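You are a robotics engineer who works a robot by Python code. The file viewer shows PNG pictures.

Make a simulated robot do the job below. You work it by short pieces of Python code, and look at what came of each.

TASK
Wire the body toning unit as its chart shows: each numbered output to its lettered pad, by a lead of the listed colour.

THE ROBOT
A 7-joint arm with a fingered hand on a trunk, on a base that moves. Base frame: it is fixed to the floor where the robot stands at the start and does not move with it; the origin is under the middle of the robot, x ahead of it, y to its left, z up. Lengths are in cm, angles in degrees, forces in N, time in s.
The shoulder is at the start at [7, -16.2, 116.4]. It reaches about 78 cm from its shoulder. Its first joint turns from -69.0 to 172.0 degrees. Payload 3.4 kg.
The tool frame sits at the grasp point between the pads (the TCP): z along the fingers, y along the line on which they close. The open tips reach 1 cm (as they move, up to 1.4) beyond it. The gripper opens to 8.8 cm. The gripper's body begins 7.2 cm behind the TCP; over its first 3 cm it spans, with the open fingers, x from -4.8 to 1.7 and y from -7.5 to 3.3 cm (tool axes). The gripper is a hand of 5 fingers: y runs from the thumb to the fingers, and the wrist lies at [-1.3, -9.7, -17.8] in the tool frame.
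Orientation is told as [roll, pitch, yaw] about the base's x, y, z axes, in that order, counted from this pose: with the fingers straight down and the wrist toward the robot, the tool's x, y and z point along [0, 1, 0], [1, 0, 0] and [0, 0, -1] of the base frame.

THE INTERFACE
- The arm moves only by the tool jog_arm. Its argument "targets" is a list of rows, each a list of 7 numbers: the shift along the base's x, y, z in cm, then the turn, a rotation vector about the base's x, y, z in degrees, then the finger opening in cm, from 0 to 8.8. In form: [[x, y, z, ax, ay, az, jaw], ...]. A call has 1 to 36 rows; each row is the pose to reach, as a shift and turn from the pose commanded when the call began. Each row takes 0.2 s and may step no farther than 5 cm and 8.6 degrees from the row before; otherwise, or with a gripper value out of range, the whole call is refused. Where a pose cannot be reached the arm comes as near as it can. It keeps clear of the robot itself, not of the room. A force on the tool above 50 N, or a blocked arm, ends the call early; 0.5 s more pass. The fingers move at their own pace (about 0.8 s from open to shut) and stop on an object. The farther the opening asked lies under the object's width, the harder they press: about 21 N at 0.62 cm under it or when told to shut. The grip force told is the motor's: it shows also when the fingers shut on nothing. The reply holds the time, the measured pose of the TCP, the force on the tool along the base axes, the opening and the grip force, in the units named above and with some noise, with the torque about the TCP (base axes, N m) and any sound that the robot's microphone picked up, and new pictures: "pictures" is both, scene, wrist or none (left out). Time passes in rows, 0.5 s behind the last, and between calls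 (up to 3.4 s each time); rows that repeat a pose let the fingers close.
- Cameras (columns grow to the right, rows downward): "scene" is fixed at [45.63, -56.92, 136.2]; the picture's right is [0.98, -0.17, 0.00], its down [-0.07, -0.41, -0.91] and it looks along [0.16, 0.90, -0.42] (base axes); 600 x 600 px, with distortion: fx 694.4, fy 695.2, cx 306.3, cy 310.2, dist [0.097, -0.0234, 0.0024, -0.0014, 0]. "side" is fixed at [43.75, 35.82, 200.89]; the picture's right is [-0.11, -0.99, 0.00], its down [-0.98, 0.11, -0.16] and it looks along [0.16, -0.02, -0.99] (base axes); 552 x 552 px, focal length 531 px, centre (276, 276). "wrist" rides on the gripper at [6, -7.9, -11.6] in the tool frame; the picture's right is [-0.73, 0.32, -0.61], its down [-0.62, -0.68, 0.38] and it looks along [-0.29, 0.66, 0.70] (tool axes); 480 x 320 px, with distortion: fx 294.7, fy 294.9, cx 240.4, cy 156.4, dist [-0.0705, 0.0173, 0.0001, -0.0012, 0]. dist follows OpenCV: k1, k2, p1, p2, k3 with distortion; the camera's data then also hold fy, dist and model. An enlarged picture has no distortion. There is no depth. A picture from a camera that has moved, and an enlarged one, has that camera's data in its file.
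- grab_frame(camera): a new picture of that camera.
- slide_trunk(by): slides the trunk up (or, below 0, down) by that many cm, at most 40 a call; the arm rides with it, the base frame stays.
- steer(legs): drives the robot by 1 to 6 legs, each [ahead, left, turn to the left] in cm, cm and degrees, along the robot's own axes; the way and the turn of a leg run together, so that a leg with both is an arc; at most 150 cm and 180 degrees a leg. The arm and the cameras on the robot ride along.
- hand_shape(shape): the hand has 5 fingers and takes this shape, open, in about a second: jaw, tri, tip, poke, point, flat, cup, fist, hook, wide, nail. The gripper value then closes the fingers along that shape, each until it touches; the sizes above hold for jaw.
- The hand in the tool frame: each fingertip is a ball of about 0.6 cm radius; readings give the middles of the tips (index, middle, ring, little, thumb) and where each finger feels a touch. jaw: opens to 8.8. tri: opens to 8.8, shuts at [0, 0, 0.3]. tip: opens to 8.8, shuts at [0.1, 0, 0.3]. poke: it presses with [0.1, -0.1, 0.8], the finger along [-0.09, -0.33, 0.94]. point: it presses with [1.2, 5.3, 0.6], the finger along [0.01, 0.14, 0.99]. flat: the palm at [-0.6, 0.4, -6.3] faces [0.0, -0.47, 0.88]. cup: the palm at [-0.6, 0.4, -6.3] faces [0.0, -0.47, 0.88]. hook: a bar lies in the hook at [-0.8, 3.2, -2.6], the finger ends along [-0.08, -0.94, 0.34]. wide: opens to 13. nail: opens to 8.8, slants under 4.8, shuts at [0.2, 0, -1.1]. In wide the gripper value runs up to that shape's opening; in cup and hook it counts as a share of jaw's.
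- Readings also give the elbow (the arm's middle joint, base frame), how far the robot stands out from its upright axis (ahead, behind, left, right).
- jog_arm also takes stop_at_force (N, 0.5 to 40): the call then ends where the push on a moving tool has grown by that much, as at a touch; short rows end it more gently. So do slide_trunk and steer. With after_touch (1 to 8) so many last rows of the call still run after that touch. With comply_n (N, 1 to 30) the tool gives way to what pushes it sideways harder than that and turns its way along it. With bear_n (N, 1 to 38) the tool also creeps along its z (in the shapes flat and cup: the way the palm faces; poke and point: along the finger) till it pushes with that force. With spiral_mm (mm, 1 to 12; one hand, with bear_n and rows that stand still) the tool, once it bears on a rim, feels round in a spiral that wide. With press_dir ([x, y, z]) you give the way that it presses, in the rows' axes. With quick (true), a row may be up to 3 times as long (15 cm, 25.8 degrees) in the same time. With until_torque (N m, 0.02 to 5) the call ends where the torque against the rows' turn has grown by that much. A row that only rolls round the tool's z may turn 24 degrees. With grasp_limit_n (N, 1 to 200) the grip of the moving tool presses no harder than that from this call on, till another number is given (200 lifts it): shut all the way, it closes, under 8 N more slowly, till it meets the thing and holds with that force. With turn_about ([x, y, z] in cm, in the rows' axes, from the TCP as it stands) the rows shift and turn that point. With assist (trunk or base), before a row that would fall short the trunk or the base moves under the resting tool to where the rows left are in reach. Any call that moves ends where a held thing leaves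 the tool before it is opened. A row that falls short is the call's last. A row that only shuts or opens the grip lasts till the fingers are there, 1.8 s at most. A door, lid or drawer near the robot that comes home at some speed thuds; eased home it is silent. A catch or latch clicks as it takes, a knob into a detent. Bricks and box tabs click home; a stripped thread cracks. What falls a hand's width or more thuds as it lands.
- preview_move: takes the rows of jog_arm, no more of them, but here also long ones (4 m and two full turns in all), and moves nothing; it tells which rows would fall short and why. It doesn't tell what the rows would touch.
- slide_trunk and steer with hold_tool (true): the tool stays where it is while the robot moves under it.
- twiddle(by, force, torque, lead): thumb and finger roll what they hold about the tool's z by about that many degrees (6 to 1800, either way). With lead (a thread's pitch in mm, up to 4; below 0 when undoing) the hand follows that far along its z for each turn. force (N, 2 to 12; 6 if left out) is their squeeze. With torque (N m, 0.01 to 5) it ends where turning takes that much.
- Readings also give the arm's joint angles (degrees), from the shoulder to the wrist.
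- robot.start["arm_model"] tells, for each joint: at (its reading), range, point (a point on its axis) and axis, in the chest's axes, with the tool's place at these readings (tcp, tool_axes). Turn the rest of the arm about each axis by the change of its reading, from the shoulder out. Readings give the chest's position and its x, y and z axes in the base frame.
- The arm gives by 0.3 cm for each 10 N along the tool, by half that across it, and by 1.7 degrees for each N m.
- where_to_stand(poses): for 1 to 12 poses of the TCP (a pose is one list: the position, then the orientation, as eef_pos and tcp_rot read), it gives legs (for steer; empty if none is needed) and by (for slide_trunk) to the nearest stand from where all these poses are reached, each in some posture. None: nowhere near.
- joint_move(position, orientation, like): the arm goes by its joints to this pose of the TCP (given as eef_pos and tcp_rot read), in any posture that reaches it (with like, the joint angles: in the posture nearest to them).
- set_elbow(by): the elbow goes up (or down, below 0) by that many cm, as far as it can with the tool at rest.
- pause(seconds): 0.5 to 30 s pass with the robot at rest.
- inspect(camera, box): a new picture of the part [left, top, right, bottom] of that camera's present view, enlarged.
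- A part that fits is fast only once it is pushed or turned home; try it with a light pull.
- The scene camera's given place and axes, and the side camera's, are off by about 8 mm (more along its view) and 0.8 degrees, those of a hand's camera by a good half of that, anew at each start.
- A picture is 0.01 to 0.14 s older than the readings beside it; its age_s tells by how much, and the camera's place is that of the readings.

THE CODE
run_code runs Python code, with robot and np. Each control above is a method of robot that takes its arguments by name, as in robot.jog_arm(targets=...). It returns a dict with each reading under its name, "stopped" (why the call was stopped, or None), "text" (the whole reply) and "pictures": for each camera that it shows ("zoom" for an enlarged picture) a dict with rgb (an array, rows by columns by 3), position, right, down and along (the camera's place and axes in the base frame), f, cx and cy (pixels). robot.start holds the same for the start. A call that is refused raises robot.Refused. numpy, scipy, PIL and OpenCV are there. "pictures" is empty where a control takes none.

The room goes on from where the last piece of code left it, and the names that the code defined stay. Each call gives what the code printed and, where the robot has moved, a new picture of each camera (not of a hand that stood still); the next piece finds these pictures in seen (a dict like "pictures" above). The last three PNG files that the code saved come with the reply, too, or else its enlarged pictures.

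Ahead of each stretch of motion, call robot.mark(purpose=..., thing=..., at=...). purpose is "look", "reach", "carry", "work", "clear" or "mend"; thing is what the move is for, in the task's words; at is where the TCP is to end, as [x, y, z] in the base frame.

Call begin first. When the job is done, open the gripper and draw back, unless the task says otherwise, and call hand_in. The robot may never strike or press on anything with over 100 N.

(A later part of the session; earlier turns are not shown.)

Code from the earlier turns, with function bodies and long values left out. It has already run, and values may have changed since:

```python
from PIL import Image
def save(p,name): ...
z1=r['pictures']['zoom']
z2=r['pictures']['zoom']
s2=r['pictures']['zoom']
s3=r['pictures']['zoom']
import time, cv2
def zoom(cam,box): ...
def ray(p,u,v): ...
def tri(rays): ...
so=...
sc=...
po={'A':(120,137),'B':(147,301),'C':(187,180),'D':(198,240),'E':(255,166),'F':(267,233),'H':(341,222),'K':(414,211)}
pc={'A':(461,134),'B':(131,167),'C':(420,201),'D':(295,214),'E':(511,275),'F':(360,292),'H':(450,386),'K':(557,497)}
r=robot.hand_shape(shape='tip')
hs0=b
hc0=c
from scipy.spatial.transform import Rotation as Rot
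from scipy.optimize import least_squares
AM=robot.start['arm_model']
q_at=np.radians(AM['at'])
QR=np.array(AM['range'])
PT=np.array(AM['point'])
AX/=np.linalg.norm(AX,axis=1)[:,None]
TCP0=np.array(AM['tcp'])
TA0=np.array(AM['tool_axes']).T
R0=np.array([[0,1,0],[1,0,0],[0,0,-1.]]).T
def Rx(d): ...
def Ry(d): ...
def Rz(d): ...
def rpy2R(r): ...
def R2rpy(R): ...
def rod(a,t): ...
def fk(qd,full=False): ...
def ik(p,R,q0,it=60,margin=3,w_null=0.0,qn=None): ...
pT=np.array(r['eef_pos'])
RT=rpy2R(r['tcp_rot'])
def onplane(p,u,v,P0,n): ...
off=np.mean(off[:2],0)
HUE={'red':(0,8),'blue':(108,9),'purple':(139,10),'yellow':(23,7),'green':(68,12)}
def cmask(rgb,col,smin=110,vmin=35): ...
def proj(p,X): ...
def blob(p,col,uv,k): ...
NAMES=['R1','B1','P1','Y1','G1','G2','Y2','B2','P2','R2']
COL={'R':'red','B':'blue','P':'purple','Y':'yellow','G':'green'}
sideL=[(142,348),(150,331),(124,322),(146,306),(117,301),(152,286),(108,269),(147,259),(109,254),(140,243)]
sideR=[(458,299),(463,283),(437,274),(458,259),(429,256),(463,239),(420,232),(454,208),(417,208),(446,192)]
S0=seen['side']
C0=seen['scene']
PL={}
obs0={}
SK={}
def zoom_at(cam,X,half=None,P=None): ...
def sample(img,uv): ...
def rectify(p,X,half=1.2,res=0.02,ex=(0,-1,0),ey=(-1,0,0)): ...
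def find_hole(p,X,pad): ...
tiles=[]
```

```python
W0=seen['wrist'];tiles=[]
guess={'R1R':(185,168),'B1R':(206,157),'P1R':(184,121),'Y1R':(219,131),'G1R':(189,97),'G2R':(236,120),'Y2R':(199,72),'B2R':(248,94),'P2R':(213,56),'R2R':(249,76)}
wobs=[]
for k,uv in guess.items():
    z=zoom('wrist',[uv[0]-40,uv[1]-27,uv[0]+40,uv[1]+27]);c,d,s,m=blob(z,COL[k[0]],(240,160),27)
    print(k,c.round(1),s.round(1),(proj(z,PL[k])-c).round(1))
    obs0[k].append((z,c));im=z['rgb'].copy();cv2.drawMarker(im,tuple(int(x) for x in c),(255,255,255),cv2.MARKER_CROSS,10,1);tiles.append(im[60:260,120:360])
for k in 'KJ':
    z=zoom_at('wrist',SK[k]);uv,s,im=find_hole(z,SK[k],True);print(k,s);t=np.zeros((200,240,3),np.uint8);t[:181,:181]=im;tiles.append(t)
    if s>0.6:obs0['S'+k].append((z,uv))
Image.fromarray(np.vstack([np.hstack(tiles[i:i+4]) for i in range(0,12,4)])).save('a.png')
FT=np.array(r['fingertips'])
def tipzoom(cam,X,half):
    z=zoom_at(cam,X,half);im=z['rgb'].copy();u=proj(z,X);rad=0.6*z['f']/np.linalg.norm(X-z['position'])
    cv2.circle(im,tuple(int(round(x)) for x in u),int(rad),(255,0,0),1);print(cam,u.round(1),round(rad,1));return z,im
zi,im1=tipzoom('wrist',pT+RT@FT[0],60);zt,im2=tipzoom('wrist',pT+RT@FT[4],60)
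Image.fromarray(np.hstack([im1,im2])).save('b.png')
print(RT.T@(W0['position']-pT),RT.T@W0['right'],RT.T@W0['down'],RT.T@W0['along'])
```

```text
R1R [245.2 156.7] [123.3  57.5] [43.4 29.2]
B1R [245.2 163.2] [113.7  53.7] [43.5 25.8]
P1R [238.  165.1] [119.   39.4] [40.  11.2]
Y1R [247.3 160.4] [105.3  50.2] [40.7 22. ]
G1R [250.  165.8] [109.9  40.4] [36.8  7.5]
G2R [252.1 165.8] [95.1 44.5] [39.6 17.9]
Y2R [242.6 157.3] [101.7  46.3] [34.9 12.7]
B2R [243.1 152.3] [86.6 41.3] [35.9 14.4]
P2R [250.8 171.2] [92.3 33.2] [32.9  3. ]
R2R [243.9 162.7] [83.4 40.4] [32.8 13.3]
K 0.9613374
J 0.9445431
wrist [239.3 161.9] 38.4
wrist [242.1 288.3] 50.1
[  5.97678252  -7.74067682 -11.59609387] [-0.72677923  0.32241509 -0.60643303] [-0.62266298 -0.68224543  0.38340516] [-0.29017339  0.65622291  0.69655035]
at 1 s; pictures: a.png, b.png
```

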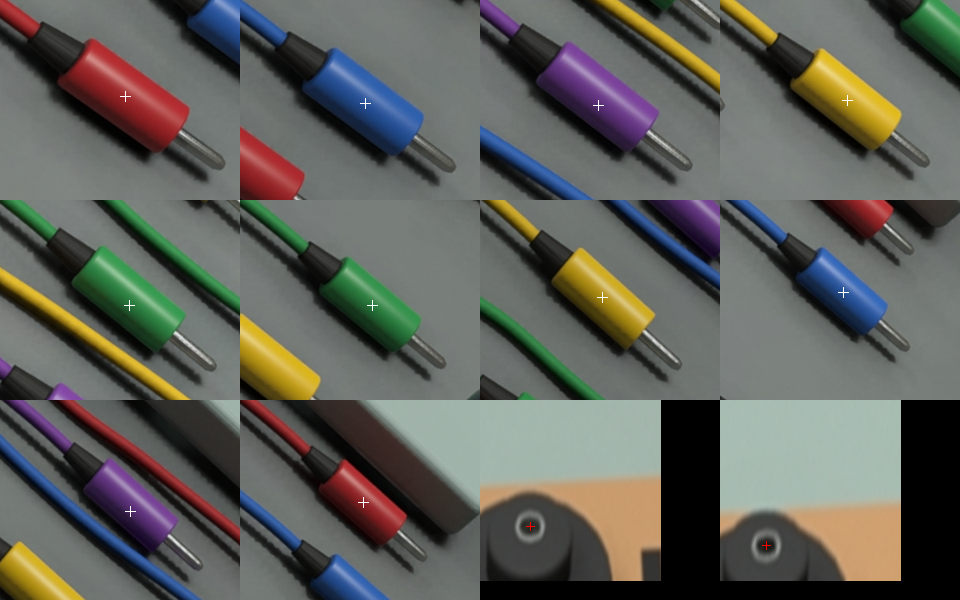

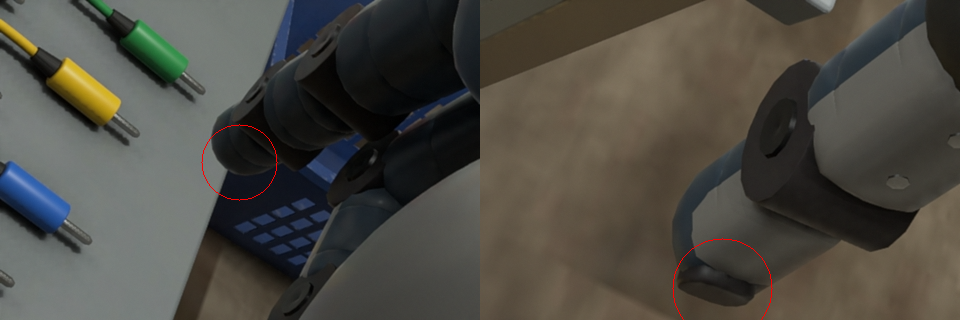

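```python
def camname(p):
    P=np.array(p['position'])
    if np.linalg.norm(P-[45.63,-56.92,136.2])<0.1:return 'scene'
    if np.linalg.norm(P-[43.75,35.82,200.89])<0.1:return 'side'
    return 'wrist'
CAL={c:np.zeros(6) for c in ('scene','side','wrist')}
def cal(p,C=None):
    if p.get('_cal'):return p
    c=(C or CAL)[p.get('_cam') or camname(p)];A=np.stack([p['right'],p['down'],p['along']],1)
    U,_,Vt=np.linalg.svd(A);A=U@Vt
    B=A@Rot.from_rotvec(np.radians(c[3:])).as_matrix()
    q=dict(p);q.update(position=np.array(p['position'])+A@c[:3],right=B[:,0],down=B[:,1],along=B[:,2],_cal=True);return q
def lite(p):
    q={k:v for k,v in p.items() if k!='rgb'};q['_cam']=camname(p);return q
OBS=[]  # (pic, uv, landmark name or fixed xyz, sigma cm)
for k,L in obs0.items():
    for z,uv in L:
        OBS.append((lite(z),np.array(uv),k,0.02 if k[0]=='S' else (0.1 if k[0] in 'PG' else 0.05)))
Xi=pT+RT@FT[0];Xt=pT+RT@FT[4]
FIX=[(lite(zi),np.array([250,137.]),Xi,0.06),(lite(zt),np.array([243,238.]),Xt,0.08),(lite(hc0),np.array([82,450.]),Xt,0.1),(lite(hc0),np.array([503,412.]),Xi,0.1),(lite(hs0),np.array([211,143.]),Xi,0.1),(lite(hs0),np.array([271,485.]),Xt,0.1)]
LM={k:PL[k].copy() for k in PL};LM.update({'S'+k:SK[k].copy() for k in SK})
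ZL={'plug':88.,'unit':92.9,'pad':89.9}
def lev(k):return 'plug' if k[0]!='S' else ('pad' if k[1:].isalpha() else 'unit')
ZFIX=[]
def ba(verbose=True):
    names=sorted({o[2] for o in OBS});idx={k:i for i,k in enumerate(names)}
    groups={}
    for o in OBS+FIX:groups.setdefault(id(o[0]),[]).append(o)
    def unpack(x):
        C={'scene':x[0:6],'side':x[6:12],'wrist':x[12:18]};Z=dict(zip(('plug','unit','pad'),x[18:21]))
        return C,Z,x[21:].reshape(-1,2)
    def res(x,detail=False):
        C,Z,XY=unpack(x);out=[];det=[]
        for g in groups.values():
            p=cal(g[0][0],C)
            X=np.array([np.r_[XY[idx[o[2]]],Z[lev(o[2])]] if isinstance(o[2],str) else o[2] for o in g])
            e=(proj(p,X).reshape(-1,2)-np.array([o[1] for o in g]))*(((X-p['position'])@p['along'])/p['f'])[:,None]
            out.append((e/np.array([o[3] for o in g])[:,None]).ravel())
            if detail:det+=[(o[0]['_cam'],o[2] if isinstance(o[2],str) else 'fix',ee) for o,ee in zip(g,e)]
        if detail:return det
        out+=[C['scene']/[.5,.5,.9,.5,.5,.5],C['side']/[.5,.5,.9,.5,.5,.5],C['wrist']/[.3,.3,.4,.3,.3,.3]]
        out+=[np.array([(Z[k]-z)/s]) for k,z,s in ZFIX]
        return np.concatenate(out)
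    x0=np.r_[CAL['scene'],CAL['side'],CAL['wrist'],[ZL[k] for k in ('plug','unit','pad')],np.array([LM[k][:2] for k in names]).ravel()]
    s=least_squares(res,x0,loss='soft_l1',f_scale=2.0)
    C,Z,XY=unpack(s.x);CAL.update({k:v.copy() for k,v in C.items()});ZL.update(Z)
    for k in names:LM[k]=np.r_[XY[idx[k]],Z[lev(k)]]
    sd=np.sqrt(np.diag(np.linalg.inv(s.jac.T@s.jac)))
    if verbose:
        for c in CAL:print(c,CAL[c].round(2))
        print({k:round(float(v),2) for k,v in ZL.items()},'sd z',sd[18:21].round(2),'sd xy',sd[21:].reshape(-1,2).mean(0).round(2),'cost',round(s.cost,1))
        for c,k,e in res(s.x,True):
            if np.linalg.norm(e)>0.1:print('  ',c,k,e.round(2))
ba()
for k in LM:print(k,LM[k].round(2),end='; ')
def circ(z,Xs,r=0.6,col=(255,0,0),im=None):
    p=cal(z);im=np.ascontiguousarray(z['rgb'].copy()) if im is None else im
    for X in Xs:
        u=proj(p,X);rad=r*p['f']/((X-p['position'])@p['along'])
        cv2.circle(im,tuple(int(round(x*16)) for x in u),int(rad*16),col,1,cv2.LINE_AA,4)
    return im
ims=[circ(zoom_at('side',X),[X])[126:426,126:426] for X in (Xi,Xt)]+[circ(zoom_at('scene',X),[X])[150:450,150:450] for X in (Xi,Xt)]
Image.fromarray(np.hstack(ims)).save('a.png')
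Image.fromarray(np.hstack([circ(zi,[Xi]),circ(zt,[Xt])])).save('b.png')
Image.fromarray(circ(hs0,[Xi,Xt])).save('c.png')
```

```text
scene [ 0.06  0.58  0.56  0.1   0.03 -0.5 ]
side [ 0.03 -0.24  0.4  -0.2  -0.5   0.03]
wrist [-0.03  0.38 -0.23  0.12 -0.15 -0.01]
{'plug': 87.04, 'unit': 92.26, 'pad': 89.16} sd z [0.14 0.12 0.13] sd xy [0.28 0.28] cost 25.0
   wrist P1R [ 0.02 -0.15]
   wrist G1R [ 0.02 -0.17]
   wrist P2R [ 0.07 -0.21]
   wrist fix [-0.1   0.06]
   wrist fix [0.09 0.06]
   scene fix [-0.05 -0.2 ]
   side fix [ 0.06 -0.14]
R1L [49.55 64.79 87.04]; R1R [52.63 -3.49 87.04]; B1L [52.87 63.12 87.04]; B1R [55.94 -5.17 87.04]; P1L [55.31 68.42 87.04]; P1R [5.832e+01 8.000e-02 8.704e+01]; Y1L [58.2  63.35 87.04]; Y1R [61.26 -4.93 87.04]; G1L [59.86 69.66 87.04]; G1R [62.59  1.29 87.04]; G2L [62.28 61.73 87.04]; G2R [65.44 -6.54 87.04]; Y2L [67.27 70.96 87.04]; Y2R [68.01  2.62 87.04]; B2L [68.53 62.41 87.04]; B2R [72.63 -5.8  87.04]; P2L [70.51 70.57 87.04]; P2R [73.49  2.25 87.04]; R2L [72.27 63.67 87.04]; R2R [76.37 -4.52 87.04]; S1 [89.36 69.16 92.26]; S2 [89.31 63.19 92.26]; S3 [89.27 57.22 92.26]; S4 [89.23 51.25 92.26]; S5 [89.19 45.27 92.26]; S6 [81.91 69.21 92.26]; S7 [81.87 63.23 92.26]; S8 [81.82 57.26 92.26]; S9 [81.79 51.3  92.26]; S10 [81.75 45.31 92.26]; SA [98.13 29.04 89.16]; SB [80.66 28.25 89.16]; SC [92.84 22.83 89.16]; SD [86.49 22.54 89.16]; SE [93.55 15.89 89.16]; SF [86.4  15.57 89.16]; SH [86.73  8.11 89.16]; SK [87.07  0.67 89.16]; SG [93.87  8.44 89.16]; SJ [94.21  0.99 89.16];
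at 1 s; pictures: a.png, b.png, c.png
```

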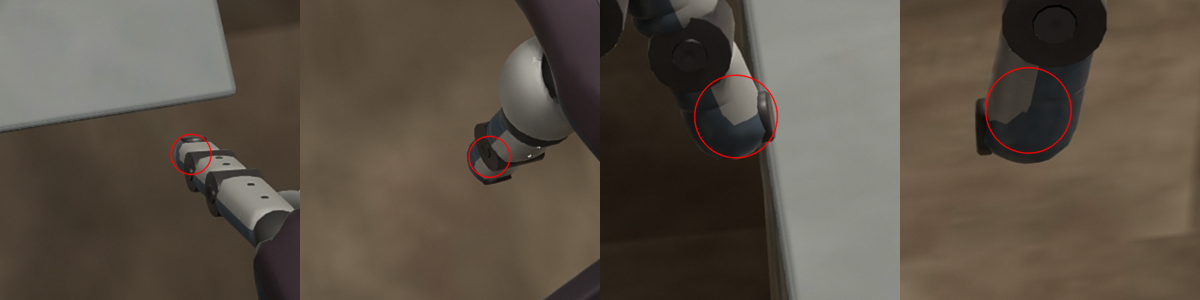

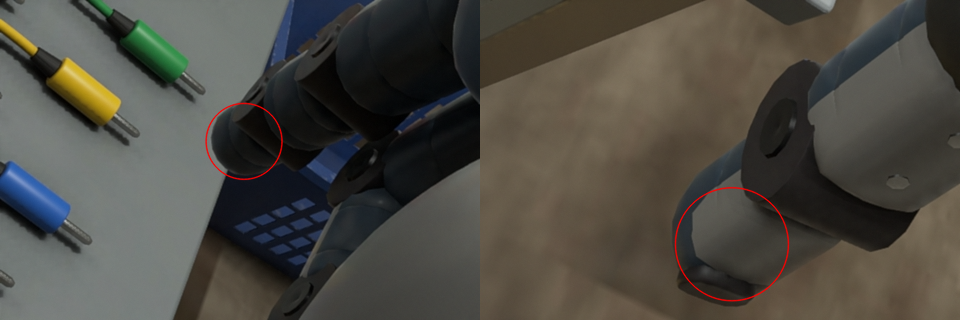

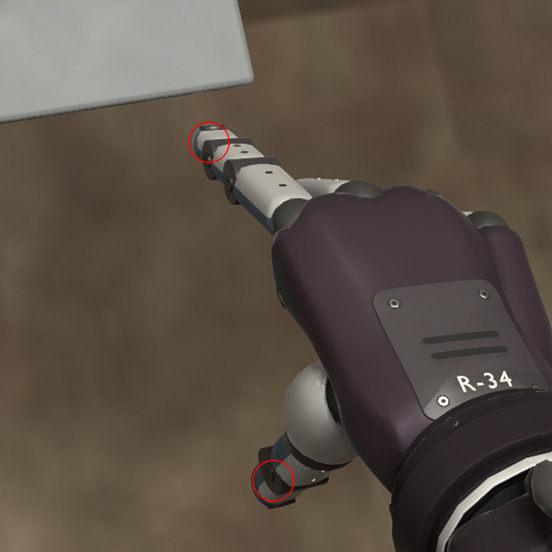

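```python
z=zoom('wrist',[0,140,240,300]);im=np.clip((z['rgb']/255.)**0.6*255,0,255).astype(np.uint8);Image.fromarray(im).resize((960,640),Image.LANCZOS).save('a.png')
UP=np.array([0,0,1.])
def onz(p,u,v,z):return onplane(cal(p),u,v,np.array([0,0,z]),UP)
for uv in [(501,319),(97,381),(0,396),(441,35)]:print(uv,onz(S0,*uv,86.45).round(1))
print('unit top corners',[onz(z1,*uv,92.26).round(1) for uv in [(182,333),(516,300),(531,463),(188,496)]])
print('board',[onz(z2,*uv,88.2).round(1) for uv in [(21,123),(458,59),(506,287),(54,353)]])
print('base',[onz(S0,*uv,25).round(1) for uv in [(405,403),(330,470),(491,480)]])
print('chart', tri([ray(cal(z1),27,65),ray(cal(C0),489,104)]),tri([ray(cal(z1),155,310),ray(cal(C0),433,226)]),tri([ray(cal(z1),513,256),ray(cal(C0),517,290)]))
y=zoom('scene',[100,380,320,600]);im=np.clip((y['rgb']/255.)**0.6*255,0,255).astype(np.uint8);Image.fromarray(im).save('b.png')
y2=zoom('side',[300,330,552,552]);save(y2,'c.png')
```

```text
(501, 319) [ 47.4 -12.   86.4]
(97, 381) [43.6 74.9 86.4]
(0, 396) [42.7 95.5 86.4]
(441, 35) [114.3  -9.6  86.4]
unit top corners [array([92.6, 73.4, 92.3]), array([92.4, 40.7, 92.3]), array([75.9, 40.8, 92.3]), array([76.2, 73.6, 92.3])]
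board [array([101.2,  38.9,  88.2]), array([103.2,  -6.5,  88.2]), array([78.5, -7.5, 88.2]), array([76.7, 38. , 88.2])]
base [array([25.8, -2.5, 25. ]), array([ 7.9, 24. , 25. ]), array([ -0.4, -26. ,  25. ])]
chart (array([105.33500977,  76.41478382, 115.6533263 ]), [0.44148068220821163, 0.4414806822082221]) (array([95.72223635, 76.21558682, 91.33546602]), [0.03394649393989472, 0.033946493939863216]) (array([97.36994469, 40.53822402, 91.61522207]), [0.10990893349893632, 0.10990893349894487])
at 1 s; pictures: a.png, b.png, c.png
```

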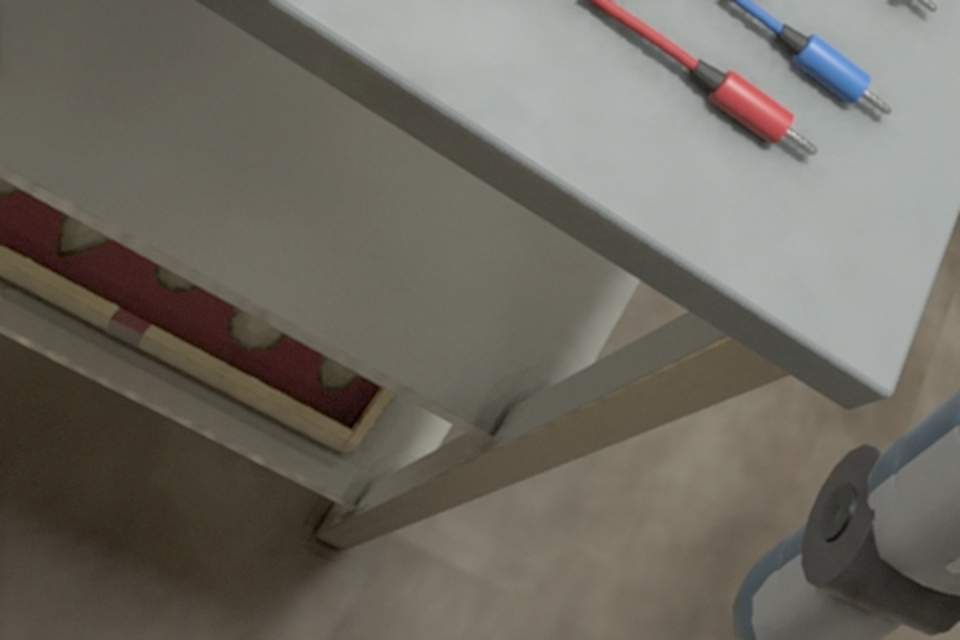

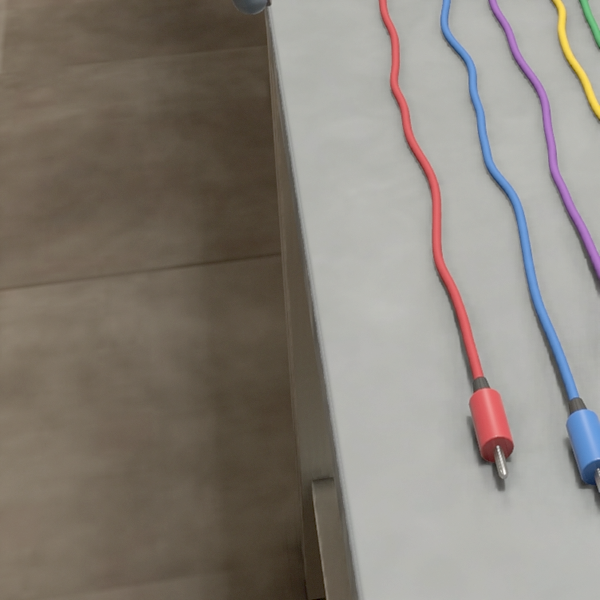

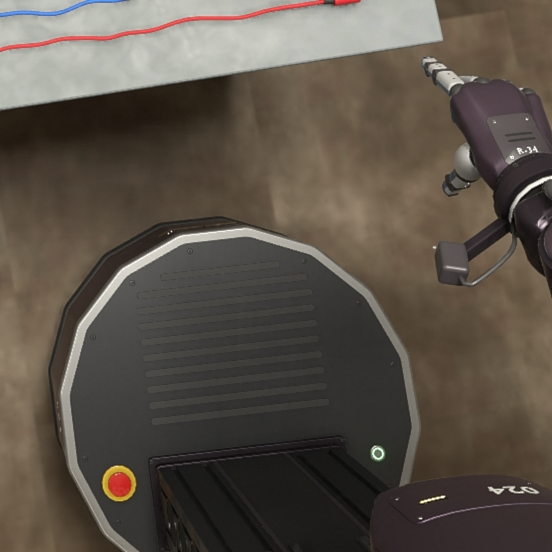

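```python
print('leg foot',onz(W0,80,275,0).round(1))
SH=np.array([6.93,-16.02,0.02]);U1=np.array([2.86,0,-30.88]);U2=np.array([-2.845,0,-26.1])
WT=np.array([-1.266,-9.694,-17.782]);RF0=np.array([[0,0.7986,-0.6019],[1,0,0],[0,-0.6019,-0.7986]])
def aik(p,R,nsw=72):
    # p,R in chest axes; returns all joint solutions over the elbow circle, and elbows
    W=p+R@WT-SH;d=np.linalg.norm(W);l1,l2=np.linalg.norm(U1),np.linalg.norm(U2)
    c=(d*d-l1*l1-l2*l2)/(2*l1*l2)
    if abs(c)>1:return np.zeros((0,7)),np.zeros((0,3)),np.zeros(0)
    q4=np.degrees(np.arccos(c)+np.arctan(2.86/30.88)+np.arctan(2.845/26.1))
    R4=Ry(-q4);w0=U1+R4@U2;w0/=np.linalg.norm(w0);w=W/d
    def fr(a,b):
        b=b-a*(a@b);b/=np.linalg.norm(b);return np.stack([a,b,np.cross(a,b)],1)
    Rb=fr(w,np.array([0,0,-1.]))@fr(w0,U1.copy()).T
    sw=np.arange(nsw)*360/nsw-180
    R3=Rot.from_rotvec(np.radians(sw)[:,None]*w).as_matrix()@Rb
    e=-Rot.from_matrix(R3).as_euler('YXZ',degrees=True)
    e2=np.stack([e[:,0]+180,180-e[:,1],e[:,2]+180],1)
    Rw=np.transpose(R3@R4,(0,2,1))@R@RF0.T
    f=-Rot.from_matrix(Rw).as_euler('ZYZ',degrees=True);f2=np.stack([f[:,0]+180,-f[:,1],f[:,2]+180],1)
    Q=np.concatenate([np.c_[a,np.full(nsw,q4),b] for a in (e,e2) for b in (f,f2)]);Q=(Q+180)%360-180
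    E=np.tile(R3@U1+SH,(4,1));return Q,E,np.tile(sw,4)
def marg(Q):return np.minimum(Q-QR[:,0],QR[:,1]-Q).min(-1)
Q,E,sw=aik(TCP0,TA0,360);i=np.argmin(np.abs(Q-AM['at']).sum(1));print(Q[i].round(1),sw[i],E[i])
TL,TR=39,50
def Rpick(e,yaw=2.7):return Rz(yaw)@(Rx(TL) if e=='L' else Rx(-TR))@R0
def Rins(e,psi):return Rz(psi)@(Rx(TL-90) if e=='L' else Rx(90-TR))@R0
def to_chest(p,R,st):
    Z=Rz(-st[2]);return Z@(p-np.array([st[0],st[1],st[3]])),Z@R
def best(p,R,st,show=False):
    Q,E,sw=aik(*to_chest(p,R,st),36)
    if len(Q)==0:return (-99,None,None)
    m=marg(Q);m=np.where((E[:,2]+st[3]>101)&~((E[:,0]<18)&(E[:,1]>-16)),m,-90);i=m.argmax();return m[i],Q[i],sw[i]
import itertools,warnings;warnings.filterwarnings('ignore')
def score(st,show=False):
    out=[]
    for k in ('R1L','R2L','Y2L','R1R','R2R','B2R'):
        m,q,s=best(LM[k],Rpick(k[-1]),st);out.append(m)
        if show:print(k,round(m),None if q is None else q.round(),s)
    for k,e,ps in [(k,'L',range(0,121,20)) for k in ('1','5','6','10')]+[(k,'R',range(-120,1,20)) for k in 'ABJK']:
        L=[(best(LM['S'+k]+[0,0,1.3],Rins(e,a),st),a) for a in ps];(m,q,s),a=max(L,key=lambda t:t[0][0]);out.append(m)
        if show:print(k,'psi',a,round(m),None if q is None else q.round(),s,[int(t[0][0]) for t in L])
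    return np.array(out)
t=time.time();resu=[]
for y,h,z in itertools.product((20,30,40,50),(-20,0,20,40,60,80),(105,115,125,135)):
    s=score((20,y,h,z));resu.append((s.min(),s.mean(),y,h,z,s))
resu.sort(key=lambda t:(-t[0],-t[1]))
for x in resu[:15]:print(x[2:5],x[5].round())
print(time.time()-t)
```

```text
leg foot [ 50.9 -10.5   0. ]
[ 126.8   28.5 -112.5  135.5   73.4  -74.6  109.4] -119.0 [ 30.31370195 -28.42815119  16.175317  ]
(40, 20, 115) [ 2. 32. 25.  6. 27. 28. 27. 59. 39. 52. 46. 47. 50. 60.]
(40, 20, 105) [ 7. 32. 24. -4. 29. 28. 30. 50. 41. 45. 45. 43. 39. 50.]
(30, 40, 115) [ 5. 26. 21. -4. 33. 26. 34. 55. 52. 45. 56. 35. 50. 43.]
(40, 40, 105) [-5. 23. 18.  3. 26. 20. 47. 48. 50. 40. 45. 35. 49. 50.]
(30, 60, 105) [ 0. 18. 15. -6. 24. 17. 48. 48. 50. 35. 43. 24. 51. 48.]
(40, 40, 115) [-7. 26. 16.  8. 35. 32. 55. 51. 59. 43. 60. 41. 52. 46.]
(30, 80, 125) [-8. 31. 21. -8. 26. 25. 63. 44. 65. 38. 53. 34. 39. 40.]
(40, 40, 125) [-8. 33. 23.  9. 39. 36. 54. 61. 63. 53. 52. 53. 41. 47.]
(30, 60, 115) [-5. 22. 15. -8. 30. 24. 54. 53. 58. 38. 49. 29. 43. 42.]
(40, 60, 125) [-11.  33.  21.  -2.  35.  28.  66.  51.  58.  47.  48.  32.  28.  37.]
(30, 60, 125) [ -6.  29.  21. -12.  26.  23.  49.  57.  67.  43.  53.  46.  43.  44.]
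(30, 80, 115) [-10.  22.  13. -12.   6.   2.  61.  36.  54.  27.  43.  38.  51.  46.]
(20, 80, 125) [ -2.  30.  25. -12.  27.  22.  29.  52.  56.  47.  45.  30.  40.  41.]
(50, 20, 105) [-13.  26.  24.  13.  39.  39.  50.  48.  49.  37.  42.  40.  30.  44.]
(20, 80, 105) [ -2.  20.  17. -14.  24.  18.  47.  37.  50.  29.  49.  32.  56.  52.]
5.037909507751465
at 1 s; pictures: none, as the robot has not moved
```

```python
t=time.time();resu=[]
for x,y,h,z in itertools.product((8,11,14,17),(32,36,40,44),(0,10,20,30,40,55),(105,110,116,122,128)):
    s=score((x,y,h,z));resu.append((s.min(),s.mean(),x,y,h,z,s))
resu.sort(key=lambda t:(-t[0],-t[1]))
for x in resu[:20]:print(x[2:6],x[6].round())
print(time.time()-t)
score(resu[0][2:6],True)
```

```text
(14, 40, 30, 110) [ 6. 37. 29.  9. 41. 34. 20. 52. 50. 49. 40. 50. 24. 48.]
(14, 40, 30, 105) [ 6. 34. 31.  5. 39. 32. 23. 48. 47. 49. 43. 44. 29. 49.]
(17, 44, 20, 110) [ 5. 35. 27. 11. 35. 36. 32. 52. 45. 46. 46. 47. 27. 49.]
(14, 36, 40, 110) [ 4. 34. 27.  4. 38. 32. 27. 54. 52. 46. 46. 49. 43. 49.]
(17, 40, 30, 110) [ 3. 32. 24.  5. 36. 32. 42. 54. 53. 46. 45. 49. 48. 50.]
(17, 44, 20, 105) [ 2. 33. 29.  7. 35. 34. 33. 48. 45. 46. 44. 43. 31. 43.]
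(17, 40, 30, 105) [ 3. 30. 26.  2. 33. 30. 43. 50. 49. 43. 45. 47. 48. 50.]
(17, 36, 40, 110) [ 2. 29. 22.  1. 33. 29. 47. 54. 54. 49. 53. 43. 53. 46.]
(17, 32, 55, 128) [ 2. 38. 32.  1. 41. 37. 15. 70. 60. 62. 46. 39. 32. 44.]
(14, 36, 40, 105) [ 7. 31. 28.  1. 36. 29. 29. 49. 48. 45. 41. 47. 46. 49.]
(14, 40, 40, 110) [ 0. 35. 26. 12. 38. 33. 46. 53. 52. 44. 49. 42. 29. 49.]
(17, 40, 30, 116) [-0. 35. 26. 12. 38. 33. 36. 59. 52. 50. 50. 53. 41. 50.]
(17, 32, 55, 110) [-0. 26. 20.  1. 30. 24. 53. 54. 55. 45. 54. 29. 47. 47.]
(14, 32, 55, 105) [ 2. 29. 26. -0. 33. 27. 42. 49. 49. 49. 46. 30. 48. 51.]
(14, 40, 40, 105) [-0. 32. 28.  8. 36. 29. 45. 48. 48. 44. 40. 45. 33. 49.]
(17, 36, 40, 116) [-1. 32. 24.  9. 36. 31. 42. 60. 59. 53. 47. 47. 49. 45.]
(14, 32, 55, 110) [-1. 31. 25.  3. 36. 29. 40. 54. 53. 53. 47. 33. 45. 47.]
(17, 44, 30, 110) [-1. 33. 23. 13. 39. 36. 52. 53. 53. 43. 48. 41. 36. 51.]
(17, 36, 30, 110) [ 8. 31. 26. -1. 33. 30. 19. 55. 46. 49. 46. 45. 47. 51.]
(14, 32, 55, 116) [-2. 35. 26.  4. 37. 35. 34. 65. 57. 50. 53. 39. 44. 45.]
19.878487586975098
R1L 6 [ 115.    5. -141.  135.   24.  -73. -164.] -140.0
R2L 37 [  86.   41. -104.   96.   34.  -44.  126.] -100.0
Y2L 29 [  94.   26. -115.   95.   32.  -49.  143.] -110.0
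R1R 9 [160.  53. 104. 135. -13. -71. 125.] 170.0
R2R 41 [  79.   19.  102.   88.  -28.  -40. -128.] 90.0
B2R 34 [  4. 109. -53.  95.  23. -47.  65.] -140.0
1 psi 80 20 [  91.    4. -120.   22.   94.  -22.  -35.] -120.0 [-99, -99, -99, -99, 19, -99, -99]
5 psi 100 52 [ 82.  57. -86.  69. 110. -29. -90.] -90.0 [-99, 13, 20, 33, 48, 52, 31]
6 psi 100 50 [ 85.  27. -90.  65.  61. -30. -34.] -90.0 [-99, -99, -99, 26, 37, 49, 49]
10 psi 100 49 [ 79.  67. -84.  95.  79. -27. -57.] -90.0 [3, 1, 9, 24, 40, 49, 42]
A psi -40 40 [ 84.  53. -97.  42.  69. -32.  90.] -100.0 [-99, -99, 19, 35, 39, -99, -99]
B psi 0 50 [ 84.  86. -97.  86. 109. -26.  31.] -100.0 [11, 7, 11, 19, 27, 43, 49]
J psi -80 24 [  88.   62. -119.   26.   76.  -36.  110.] -120.0 [-99, -99, 23, -99, -99, -99, -99]
K psi -60 48 [ -5.  88.  -7.  64.  60. -33.  99.] -100.0 [35, 44, 43, 48, 44, -99, -99]
at 1 s; pictures: none, as the robot has not moved
```

```python
from scipy.spatial.transform import Slerp
def lerp_poses(W,n=4):
    out=[W[0]]
    for (p0,A),(p1,B) in zip(W[:-1],W[1:]):
        rv=Rot.from_matrix(B@A.T).as_rotvec();k=max(1,int(np.ceil(max(np.linalg.norm(p1-p0)/8,np.degrees(np.linalg.norm(rv))/14))))
        out+=[(p0+(p1-p0)*t,Rot.from_rotvec(rv*t).as_matrix()@A) for t in np.arange(1,k+1)/k]
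    return out
def dp(poses,st,show=False,q0=None):
    prev=None;hist=[]
    for p,R in poses:
        Q,E,sw=aik(*to_chest(p,R,st),36)
        if len(Q)==0:return -99
        m=marg(Q);ok=(m>-10)&(E[:,2]+st[3]>101)&~((E[:,0]<18)&(E[:,1]>-16))&(Q[:,5]<0)&(Q[:,2]<30)
        Q,m,sw=Q[ok],m[ok],sw[ok]
        if len(Q)==0:return -50
        if prev is None:
            v=m.copy();bk=None
            if q0 is not None:v=np.where(np.abs(Q-q0).max(1)<20,v,-99)
        else:
            D=np.abs(Q[:,None]-prev[0][None]).max(2);V=np.where(D<40,prev[1][None],-99);bk=(V-1e-3*D).argmax(1);v=np.minimum(V.max(1),m)+1e-3*m
        prev=(Q,v);hist.append((Q,bk,sw))
    if show:
        i=prev[1].argmax();L=[]
        for Q,bk,sw in hist[::-1]:
            L.append(np.r_[Q[i],sw[i]]);i=bk[i] if bk is not None else 0
        print(np.array(L[::-1]).round().astype(int))
    return prev[1].max()
def cyc(k,s,psi):
    e=k[-1];p=LM[k];q=LM['S'+s]+[0,0,1.3]
    return lerp_poses([(p,Rpick(e)),(p+[0,0,8],Rpick(e)),(q+[0,0,7],Rins(e,psi)),(q,Rins(e,psi))])
JOBS=[('Y2','3','G'),('B2','2','A'),('P2','5','K'),('R2','1','D'),('G2','4','F'),('Y1','10','H'),('G1','6','B'),('P1','7','E'),('B1','8','C'),('R1','9','J')]
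t=time.time();resu=[]
for x,y,h,z in itertools.product((12,19),(35,45,55,65,75),(-20,0,20,40),(110,120,130)):
    st=(x,y,h,z);s=[max(dp(cyc(k+'L',u,a),st) for a in (50,70,90)) for k,u in (('R2','1'),('P2','5'),('G1','6'),('R1','9'))]
    resu.append((min(s),st,np.round(s)))
resu.sort(key=lambda t:-t[0])
for x in resu[:12]:print(x[1:])
resu=[]
for x,y,h,z in itertools.product((12,19),(5,15,25,35,45),(-20,0,20,40),(110,120,130)):
    st=(x,y,h,z);s=[max(dp(cyc(k+'R',u,a),st) for a in (-40,-60)) for k,u in (('B2','A'),('P2','K'),('G1','B'),('R1','J'))]
    resu.append((min(s),st,np.round(s)))
resu.sort(key=lambda t:-t[0]);print()
for x in resu[:12]:print(x[1:])
print(time.time()-t)
```

```text
((12, 75, 20, 130), array([39., 21., 28., 14.]))
((12, 65, 20, 130), array([25., 42., 28.,  9.]))
((19, 75, 0, 130), array([40., 46., 23.,  9.]))
((19, 65, 0, 130), array([24., 47., 25.,  7.]))
((19, 45, 40, 130), array([35., 29., 13.,  7.]))
((19, 75, 20, 130), array([43., 35., 15.,  6.]))
((12, 55, 40, 130), array([42., 46., 24.,  6.]))
((12, 65, 40, 130), array([48., 42., 20.,  6.]))
((19, 55, 20, 130), array([41., 37., 19.,  6.]))
((19, 75, -20, 120), array([13., 32., 23.,  2.]))
((19, 65, 20, 130), array([38., 35., 15.,  1.]))
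((19, 65, 40, 130), array([32., 27.,  9., -0.]))

((19, 45, 20, 110), array([10., 24., 12.,  6.]))
((19, 45, 40, 110), array([17., 20.,  4.,  5.]))
((12, 35, 40, 110), array([12., 23., 11.,  1.]))
((19, 35, 40, 120), array([25., 15., -1., -1.]))
((19, 35, 40, 110), array([16., 17., -2., -7.]))
((12, 25, 40, 110), array([ -3.,  16.,   4., -50.]))
((19, 5, 40, 130), array([-50.,  -8., -50., -50.]))
((19, 25, 20, 120), array([ -6.,  -8., -50., -50.]))
((19, 25, 40, 110), array([  5.,  10., -50., -50.]))
((19, 25, 40, 120), array([  1.,   3., -10., -50.]))
((19, 35, 20, 110), array([ -5.,  13.,  -1., -50.]))
((19, 35, 40, 130), array([ 23.,   4.,  -2., -99.]))
28.690478801727295
at 1 s; pictures: none, as the robot has not moved
```

```python
print(dp(cyc('R1R','J',-70),(19,45,20,110),True))
print(dp(cyc('B2R','A',-50),(19,45,20,110),True))
print(dp(cyc('R1L','9',70),(19,55,20,130),True))
print(dp(cyc('R2L','1',70),(19,55,20,130),True))
```

```text
[[  49  128 -105  133   -9  -56   71 -140]
 [  50  141  -91  138   10  -48   55 -130]
 [  55  133  -83  131   26  -51   54 -120]
 [  48  126  -73  123   34  -50   65 -120]
 [  39  120  -63  114   41  -49   74 -120]
 [  27  115  -51  103   48  -46   82 -120]
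 [  11  111  -34   92   55  -43   90 -120]
 [  12   79    5   79   41  -66   70  -70]
 [  51   76  -34   64   43  -60   79  -70]
 [  81   68  -73   44   55  -48   88  -80]
 [  81   67  -94   41   64  -34   97 -100]]
6.192647678169509
[[  -7  110  -42   98   18  -44   66 -140]
 [  14  115  -48  101   33  -45   46 -130]
 [  51  100  -60   99   39  -62   31 -100]
 [  78   92  -77   96   42  -68   35  -90]
 [ 105   85 -104   92   46  -68   47  -90]
 [ 127   76 -132   87   53  -61   64 -100]
 [ 115   71 -121   82   56  -59   76 -100]
 [ 108   65 -114   77   57  -56   87 -100]
 [ 103   59 -109   71   57  -52  100 -100]
 [  98   52 -105   63   56  -48  112 -100]
 [  87   52 -100   61   48  -43  118 -100]]
12.67529016047289
[[-23  20 -30 122 -11 -42  73 -10]
 [-25  12 -24 139  -3 -60  57   0]
 [-14  22 -26 138  -1 -66  55 -20]
 [ -6  26 -26 136   3 -70  46 -30]
 [  2  33 -28 133   6 -71  39 -40]
 [ 10  40 -32 129   9 -69  33 -50]
 [ 19  46 -40 124  11 -64  27 -60]
 [ 30  52 -50 118  11 -59  21 -70]
 [ 42  56 -63 112  10 -51  16 -80]
 [ 43  56 -62 105  11 -45   1 -80]
 [ 36  50 -62  94  -1 -37   7 -80]]
5.58006641229215
[[  36   42  -72   89    7  -28  110  -80]
 [  54   50  -86  104   13  -37  118  -90]
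 [  69   47 -103  100   14  -37  116 -100]
 [  72   43 -103   96   18  -39  101 -100]
 [  75   40 -104   92   21  -41   87 -100]
 [  76   36 -104   88   22  -42   73 -100]
 [  77   32 -104   83   23  -42   60 -100]
 [  77   29 -104   77   22  -42   47 -100]
 [  77   25 -104   71   20  -40   35 -100]
 [  77   22 -103   65   18  -38   23 -100]
 [  64   17  -93   51    7  -30   22  -90]]
39.00560410913449
at 1 s; pictures: none, as the robot has not moved
```

```python
t=time.time();resu=[]
for x,y,h,z in itertools.product((15,20),(34,40,46,52),(15,30,45,60),(112,120,128,136)):
    st=(x,y,h,z);s=[]
    for k,u,pd in JOBS:
        s.append((max(dp(cyc(k+'L',u,a),st) for a in (70,90)),max(dp(cyc(k+'R',pd,a),st) for a in (-45,-65))))
    resu.append((st,np.array(s)))
print(time.time()-t)
for nm,sel in (('far',[0,1,2,3]),('far6',[0,1,2,3,4,5,6]),('near',[7,8,9])):
    print(nm)
    for st,s in sorted(resu,key=lambda t:-t[1][sel].min()-0.05*t[1][sel].mean())[:6]:print(st,' '.join('%d/%d'%tuple(x) for x in s))
```

```text
94.92976474761963
far
(15, 46, 30, 112) 27/24 24/21 30/29 34/37 10/23 4/17 15/20 6/14 -4/11 -7/-99
(20, 52, 15, 120) 24/20 22/29 30/29 32/34 9/41 3/35 12/24 1/24 -4/29 -98/-99
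(15, 40, 60, 120) 21/20 19/20 27/21 29/20 7/13 1/9 7/15 -2/7 -8/-1 -50/-99
(15, 34, 60, 120) 21/18 24/26 27/21 31/18 12/18 2/12 10/9 0/2 -7/2 -98/-4
(20, 46, 30, 120) 18/17 18/30 24/24 27/24 6/24 0/13 5/7 -5/14 -98/19 -50/11
(20, 52, 15, 112) 24/17 17/18 30/23 27/18 4/30 -2/27 9/19 0/18 -50/18 -50/-99
far6
(20, 46, 15, 120) 24/12 27/20 29/16 28/25 16/30 8/24 12/10 3/13 -4/19 -98/-99
(15, 40, 45, 120) 23/20 26/32 29/17 33/17 14/19 7/18 11/8 1/11 -5/12 -98/-99
(15, 40, 30, 112) 27/19 29/5 33/24 30/17 18/25 12/19 15/11 7/6 0/10 -5/3
(15, 34, 45, 120) 24/13 25/29 30/18 19/13 15/18 8/12 13/5 5/2 -2/6 -8/1
(15, 34, 45, 112) 24/14 24/14 29/20 28/27 15/11 8/8 12/5 4/0 -2/4 -8/-2
(15, 46, 30, 112) 27/24 24/21 30/29 34/37 10/23 4/17 15/20 6/14 -4/11 -7/-99
near
(15, 34, 30, 120) 30/5 -99/10 35/2 -99/10 18/17 13/8 17/-1 11/-2 3/4 0/0
(20, 34, 15, 128) -99/-2 -99/-99 9/1 -99/12 20/6 13/5 -99/-98 12/-4 4/0 0/3
(15, 40, 30, 112) 27/19 29/5 33/24 30/17 18/25 12/19 15/11 7/6 0/10 -5/3
(20, 40, 15, 120) 25/0 26/13 30/3 -99/15 15/16 9/11 14/-5 6/-1 -1/8 -6/2
(20, 40, 15, 112) 25/1 26/0 30/13 15/5 15/10 9/10 13/-1 5/-1 -1/1 -6/-4
(15, 34, 30, 112) 30/12 29/0 35/18 -99/10 18/20 13/9 17/0 9/-1 3/0 0/-6
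at 1 s; pictures: none, as the robot has not moved
```

```python
ST={}
def upd(r):
    ST['r']=r;ST['p']=np.array(r['eef_pos']);ST['R']=rpy2R(r['tcp_rot']);ST['q']=np.array(r['joint angles']);ST['gap']=r['finger_gap'];ST['base']=np.array(r['robot x, y, heading']);return r
def brief(r=None):
    r=r or ST['r']
    print('t',r['time'],'pos',r['eef_pos'],'rot',r['tcp_rot'],'F',r['ft_force'],'T',r['torque'],'gap',r['finger_gap'],'grip',r['grip_force'],'stop',r['stopped'])
    print('   tips',r['fingertips'][0],r['fingertips'][4],'q',r['joint angles'],'elbow',r['elbow'],'base',r['robot x, y, heading'],'chest',r['chest position'][2])
    known=('time','eef_pos','tcp_rot','ft_force','torque','finger_gap','grip_force','shape','fingertips','joint angles','elbow','trunk travel','robot x','stands out','chest p','chest a')
    for l in r['text'].split('\n'):
        if l.strip() and not l.startswith(known):print('   >>',l)
upd(r)
def leg_to(x,y,h):
    b=ST['base'];th=h-b[2];d=Rz(-b[2]-th/2)@np.array([x-b[0],y-b[1],0]);s=np.sinc(np.radians(th)/2/np.pi)
    return [round(float(d[0]/s),2),round(float(d[1]/s),2),round(float(th),2)]
lg=leg_to(15.5,45.5,30);print(lg)
robot.mark(purpose='reach',thing='yellow lead, plug for output 3',at=[67.3,71.0,87.3])
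r=upd(robot.steer(legs=[lg]));brief()
```

```text
[27.25, 40.28, 29.8]
t 4.0 pos [51.77, 63.86, 105.09] rot [0.2, 0.1, 30.3] F [0.0, -0.1, -0.1] T [-0.01, -0.06, 0.02] gap 8.8 grip 0.0 stop None
   tips [-0.06, 4.94, 0.22] [0.0, -5.0, 0.1] q [127.0, 28.4, -112.8, 135.5, 73.4, -74.3, 109.5] elbow [55.73, 36.62, 132.4] base [15.59, 46.05, 30.3] chest 116.34
at 4 s; pictures: scene, wrist, side
```

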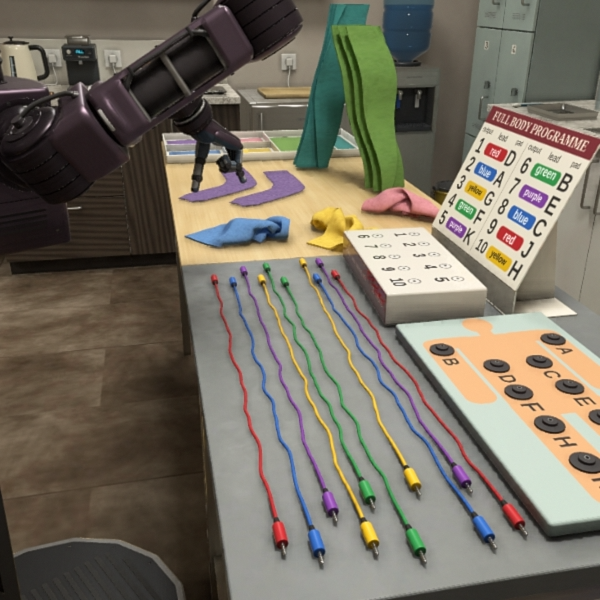

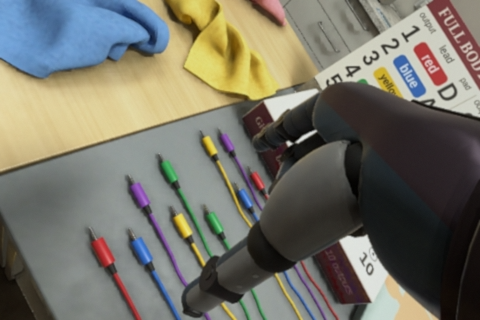

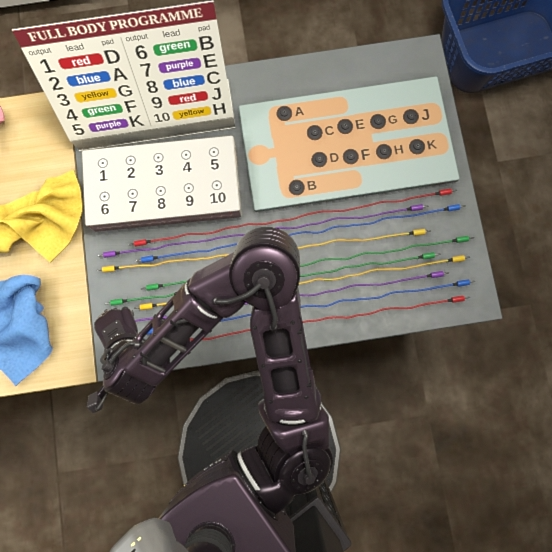

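```python
def blob(p,col,uv,k,smin=None):
    m=cmask(p['rgb'],col,smin=smin or {'purple':60,'green':62,'yellow':100}.get(col,85),vmin=25)
    m=cv2.morphologyEx(m,cv2.MORPH_CLOSE,np.ones((5,5),np.uint8))
    m=cv2.morphologyEx(m,cv2.MORPH_OPEN,cv2.getStructuringElement(cv2.MORPH_ELLIPSE,(k,k)))
    n,lab,st,ce=cv2.connectedComponentsWithStats(m)
    if n<2:return None
    i=1+np.argmin(np.linalg.norm(ce[1:]-np.array(uv),axis=1))
    ys,xs=np.nonzero(lab==i);hull=cv2.convexHull(np.stack([xs,ys],1).astype(np.int32));M=np.zeros_like(m);cv2.fillConvexPoly(M,hull,1)
    ys,xs=np.nonzero(M);P=np.stack([xs,ys],1).astype(float)
    w,v=np.linalg.eigh(np.cov(P.T));return P.mean(0),v[:,1],np.sqrt(12*w[::-1]),M>0
def plug_obs(z,k):
    p=cal(z);X=LM[k];s=p['f']/((X-p['position'])@p['along']);o=blob(z,COL[k[0]],proj(p,X),int(0.6*s)|1)
    if o is None:return None,np.zeros((200,200,3),np.uint8)
    c,d,sz,m=o;im=np.ascontiguousarray(z['rgb'].copy());cs,_=cv2.findContours(m.astype(np.uint8),0,1);cv2.drawContours(im,cs,-1,(255,255,255),1)
    return c,cv2.getRectSubPix(im,(200,200),tuple(float(x) for x in c))
OBS=[o for o in OBS if o[2][0]=='S'];tiles=[]
for k,L in obs0.items():
    if k[0]=='S':continue
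    for z,uv in L:
        c,im=plug_obs(z,k);OBS.append((lite(z),c,k,0.04))
        if camname(z)=='wrist':tiles.append(im)
for k in [n+'L' for n in NAMES]:
    z=zoom_at('wrist',LM[k]);c,im=plug_obs(z,k);tiles.append(im);print(k,(proj(cal(z),LM[k])-c).round(1));OBS.append((lite(z),c,k,0.04))
Image.fromarray(np.vstack([np.hstack(tiles[i:i+5]) for i in range(0,20,5)])).save('a.png')
ba()
FT=np.array(r['fingertips']);Xi=ST['p']+ST['R']@FT[0];Xt=ST['p']+ST['R']@FT[4]
zc=zoom_at('scene',ST['p']);Image.fromarray(circ(zc,[Xi,Xt])).save('b.png')
zi=zoom_at('wrist',Xi);zt=zoom_at('wrist',Xt)
Image.fromarray(np.hstack([circ(zi,[Xi]),circ(zt,[Xt])])).save('c.png')
```

```text
R1L [-30.6  28.4]
B1L [-24.5  25.7]
P1L [-21.5  19.1]
Y1L [-16.2  19.6]
G1L [-16.3  16.3]
G2L [-14.5  21.8]
Y2L [-10.2  14. ]
B2L [-11.8  15.7]
P2L [-9.  12.8]
R2L [-8.  16.9]
scene [-0.24  0.52  0.25  0.07  0.41 -0.42]
side [-0.07 -0.31  0.06 -0.05 -0.49  0.4 ]
wrist [-0.05  0.35 -0.31 -0.02 -0.03  0.36]
{'plug': 86.91, 'unit': 92.24, 'pad': 89.15} sd z [0.08 0.08 0.08] sd xy [0.08 0.08] cost 36.9
   wrist fix [-0.14  0.04]
   wrist fix [0.13 0.02]
   scene fix [-0.07 -0.15]
   side fix [ 0.14 -0.14]
at 4 s; pictures: a.png, b.png, c.png
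```

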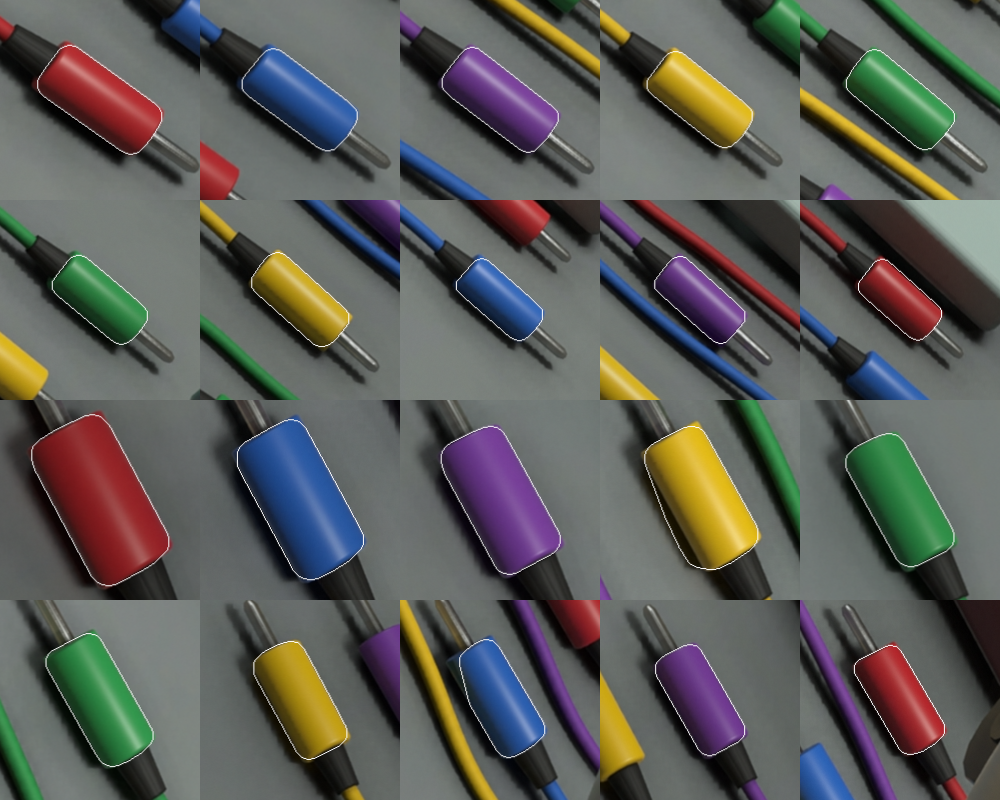

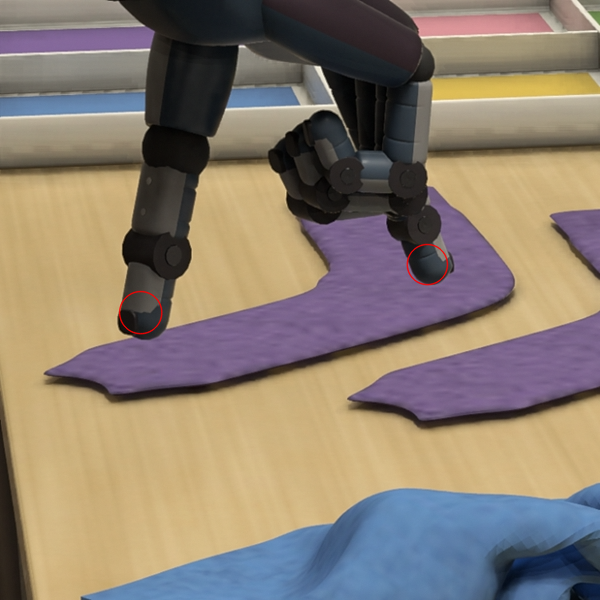

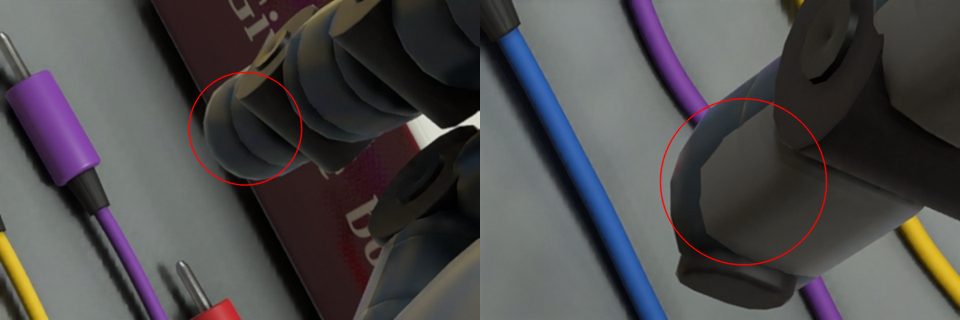

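```python
def mkrows(wps,v=4.2,w=7.6,smooth=True,start=None):
    p0,Rs,j0=start or (ST['p'],ST['R'],ST.get('jaw',ST['gap']))
    W=[(p0,Rs,j0)]+[(np.array(a[0],float),a[1],a[2]) for a in wps];sp=[a[3] if len(a)>3 else v for a in wps]
    cost=[];rvs=[]
    for (a,A,_),(b,B,_),vv in zip(W[:-1],W[1:],sp):
        rv=Rot.from_matrix(B@A.T).as_rotvec();rvs.append(rv);cost.append(max(np.linalg.norm(b-a)/vv,np.degrees(np.linalg.norm(rv))/w,1e-3))
    cs=np.r_[0,np.cumsum(cost)];n=int(np.ceil(cs[-1]-1e-6));out=[]
    for s in np.linspace(0,cs[-1],n+1):
        i=min(np.searchsorted(cs,s,side='right')-1,len(cost)-1);t=(s-cs[i])/cost[i]
        R=Rot.from_rotvec(rvs[i]*t).as_matrix()@W[i][1]
        out.append(np.r_[W[i][0]+(W[i+1][0]-W[i][0])*t-p0,np.degrees(Rot.from_matrix(R@Rs.T).as_rotvec()),W[i][2]+(W[i+1][2]-W[i][2])*t])
    o=np.array(out)
    if smooth and n>2:
        e=np.vstack([o[:1],o,o[-1:],o[-1:]]);o=np.vstack([o[:1],((e[:-2]+2*e[1:-1]+e[2:])/4)[1:]])
    return [[round(float(x),3) for x in row] for row in o[1:]]
def go(wps,v=4.2,w=7.6,smooth=True,show=True,**kw):
    rows=mkrows(wps,v,w,smooth);assert len(rows)<=36,len(rows)
    r=upd(robot.jog_arm(targets=rows,**kw));ST['jaw']=rows[-1][6]
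    if show:brief()
    return r
def pv(wps,v=4.2,w=7.6):
    rows=mkrows(wps,v,w);r=robot.preview_move(targets=rows[:36]);print(len(rows),'rows:',r['text']);return r
PIN=np.array([0.05,0,0.3])
def tcp_for(X,R,off=PIN):return np.array(X)-R@off
Rp=Rpick('L',1.0);Xp=LM['Y2L'].copy();print(Xp)
pre=tcp_for(Xp+[0,-1.0,3.5],Rp)
wp=[(pre+[-1,-1,4],Rp,2.3),(pre,Rp,2.3,2.5)]
rr=pv(wp);print({k:v for k,v in rr.items() if k!='text'})
```

```text
[67.92733858 71.13193511 86.9149117 ]
10 rows: every row is in reach
fingertips at the last pose, as now bent (base frame): [[72.6, 70.2, 90.5], [67.5, 67.0, 93.3], [67.2, 65.5, 92.9], [67.1, 64.3, 92.8], [62.7, 70.0, 90.6]]
{'stopped': None, 'every row is in reach': '', 'fingertips at the last pose, as now bent (base frame)': [[72.6, 70.2, 90.5], [67.5, 67.0, 93.3], [67.2, 65.5, 92.9], [67.1, 64.3, 92.8], [62.7, 70.0, 90.6]], 'pictures': {}}
at 4 s; pictures: scene, wrist, side
```

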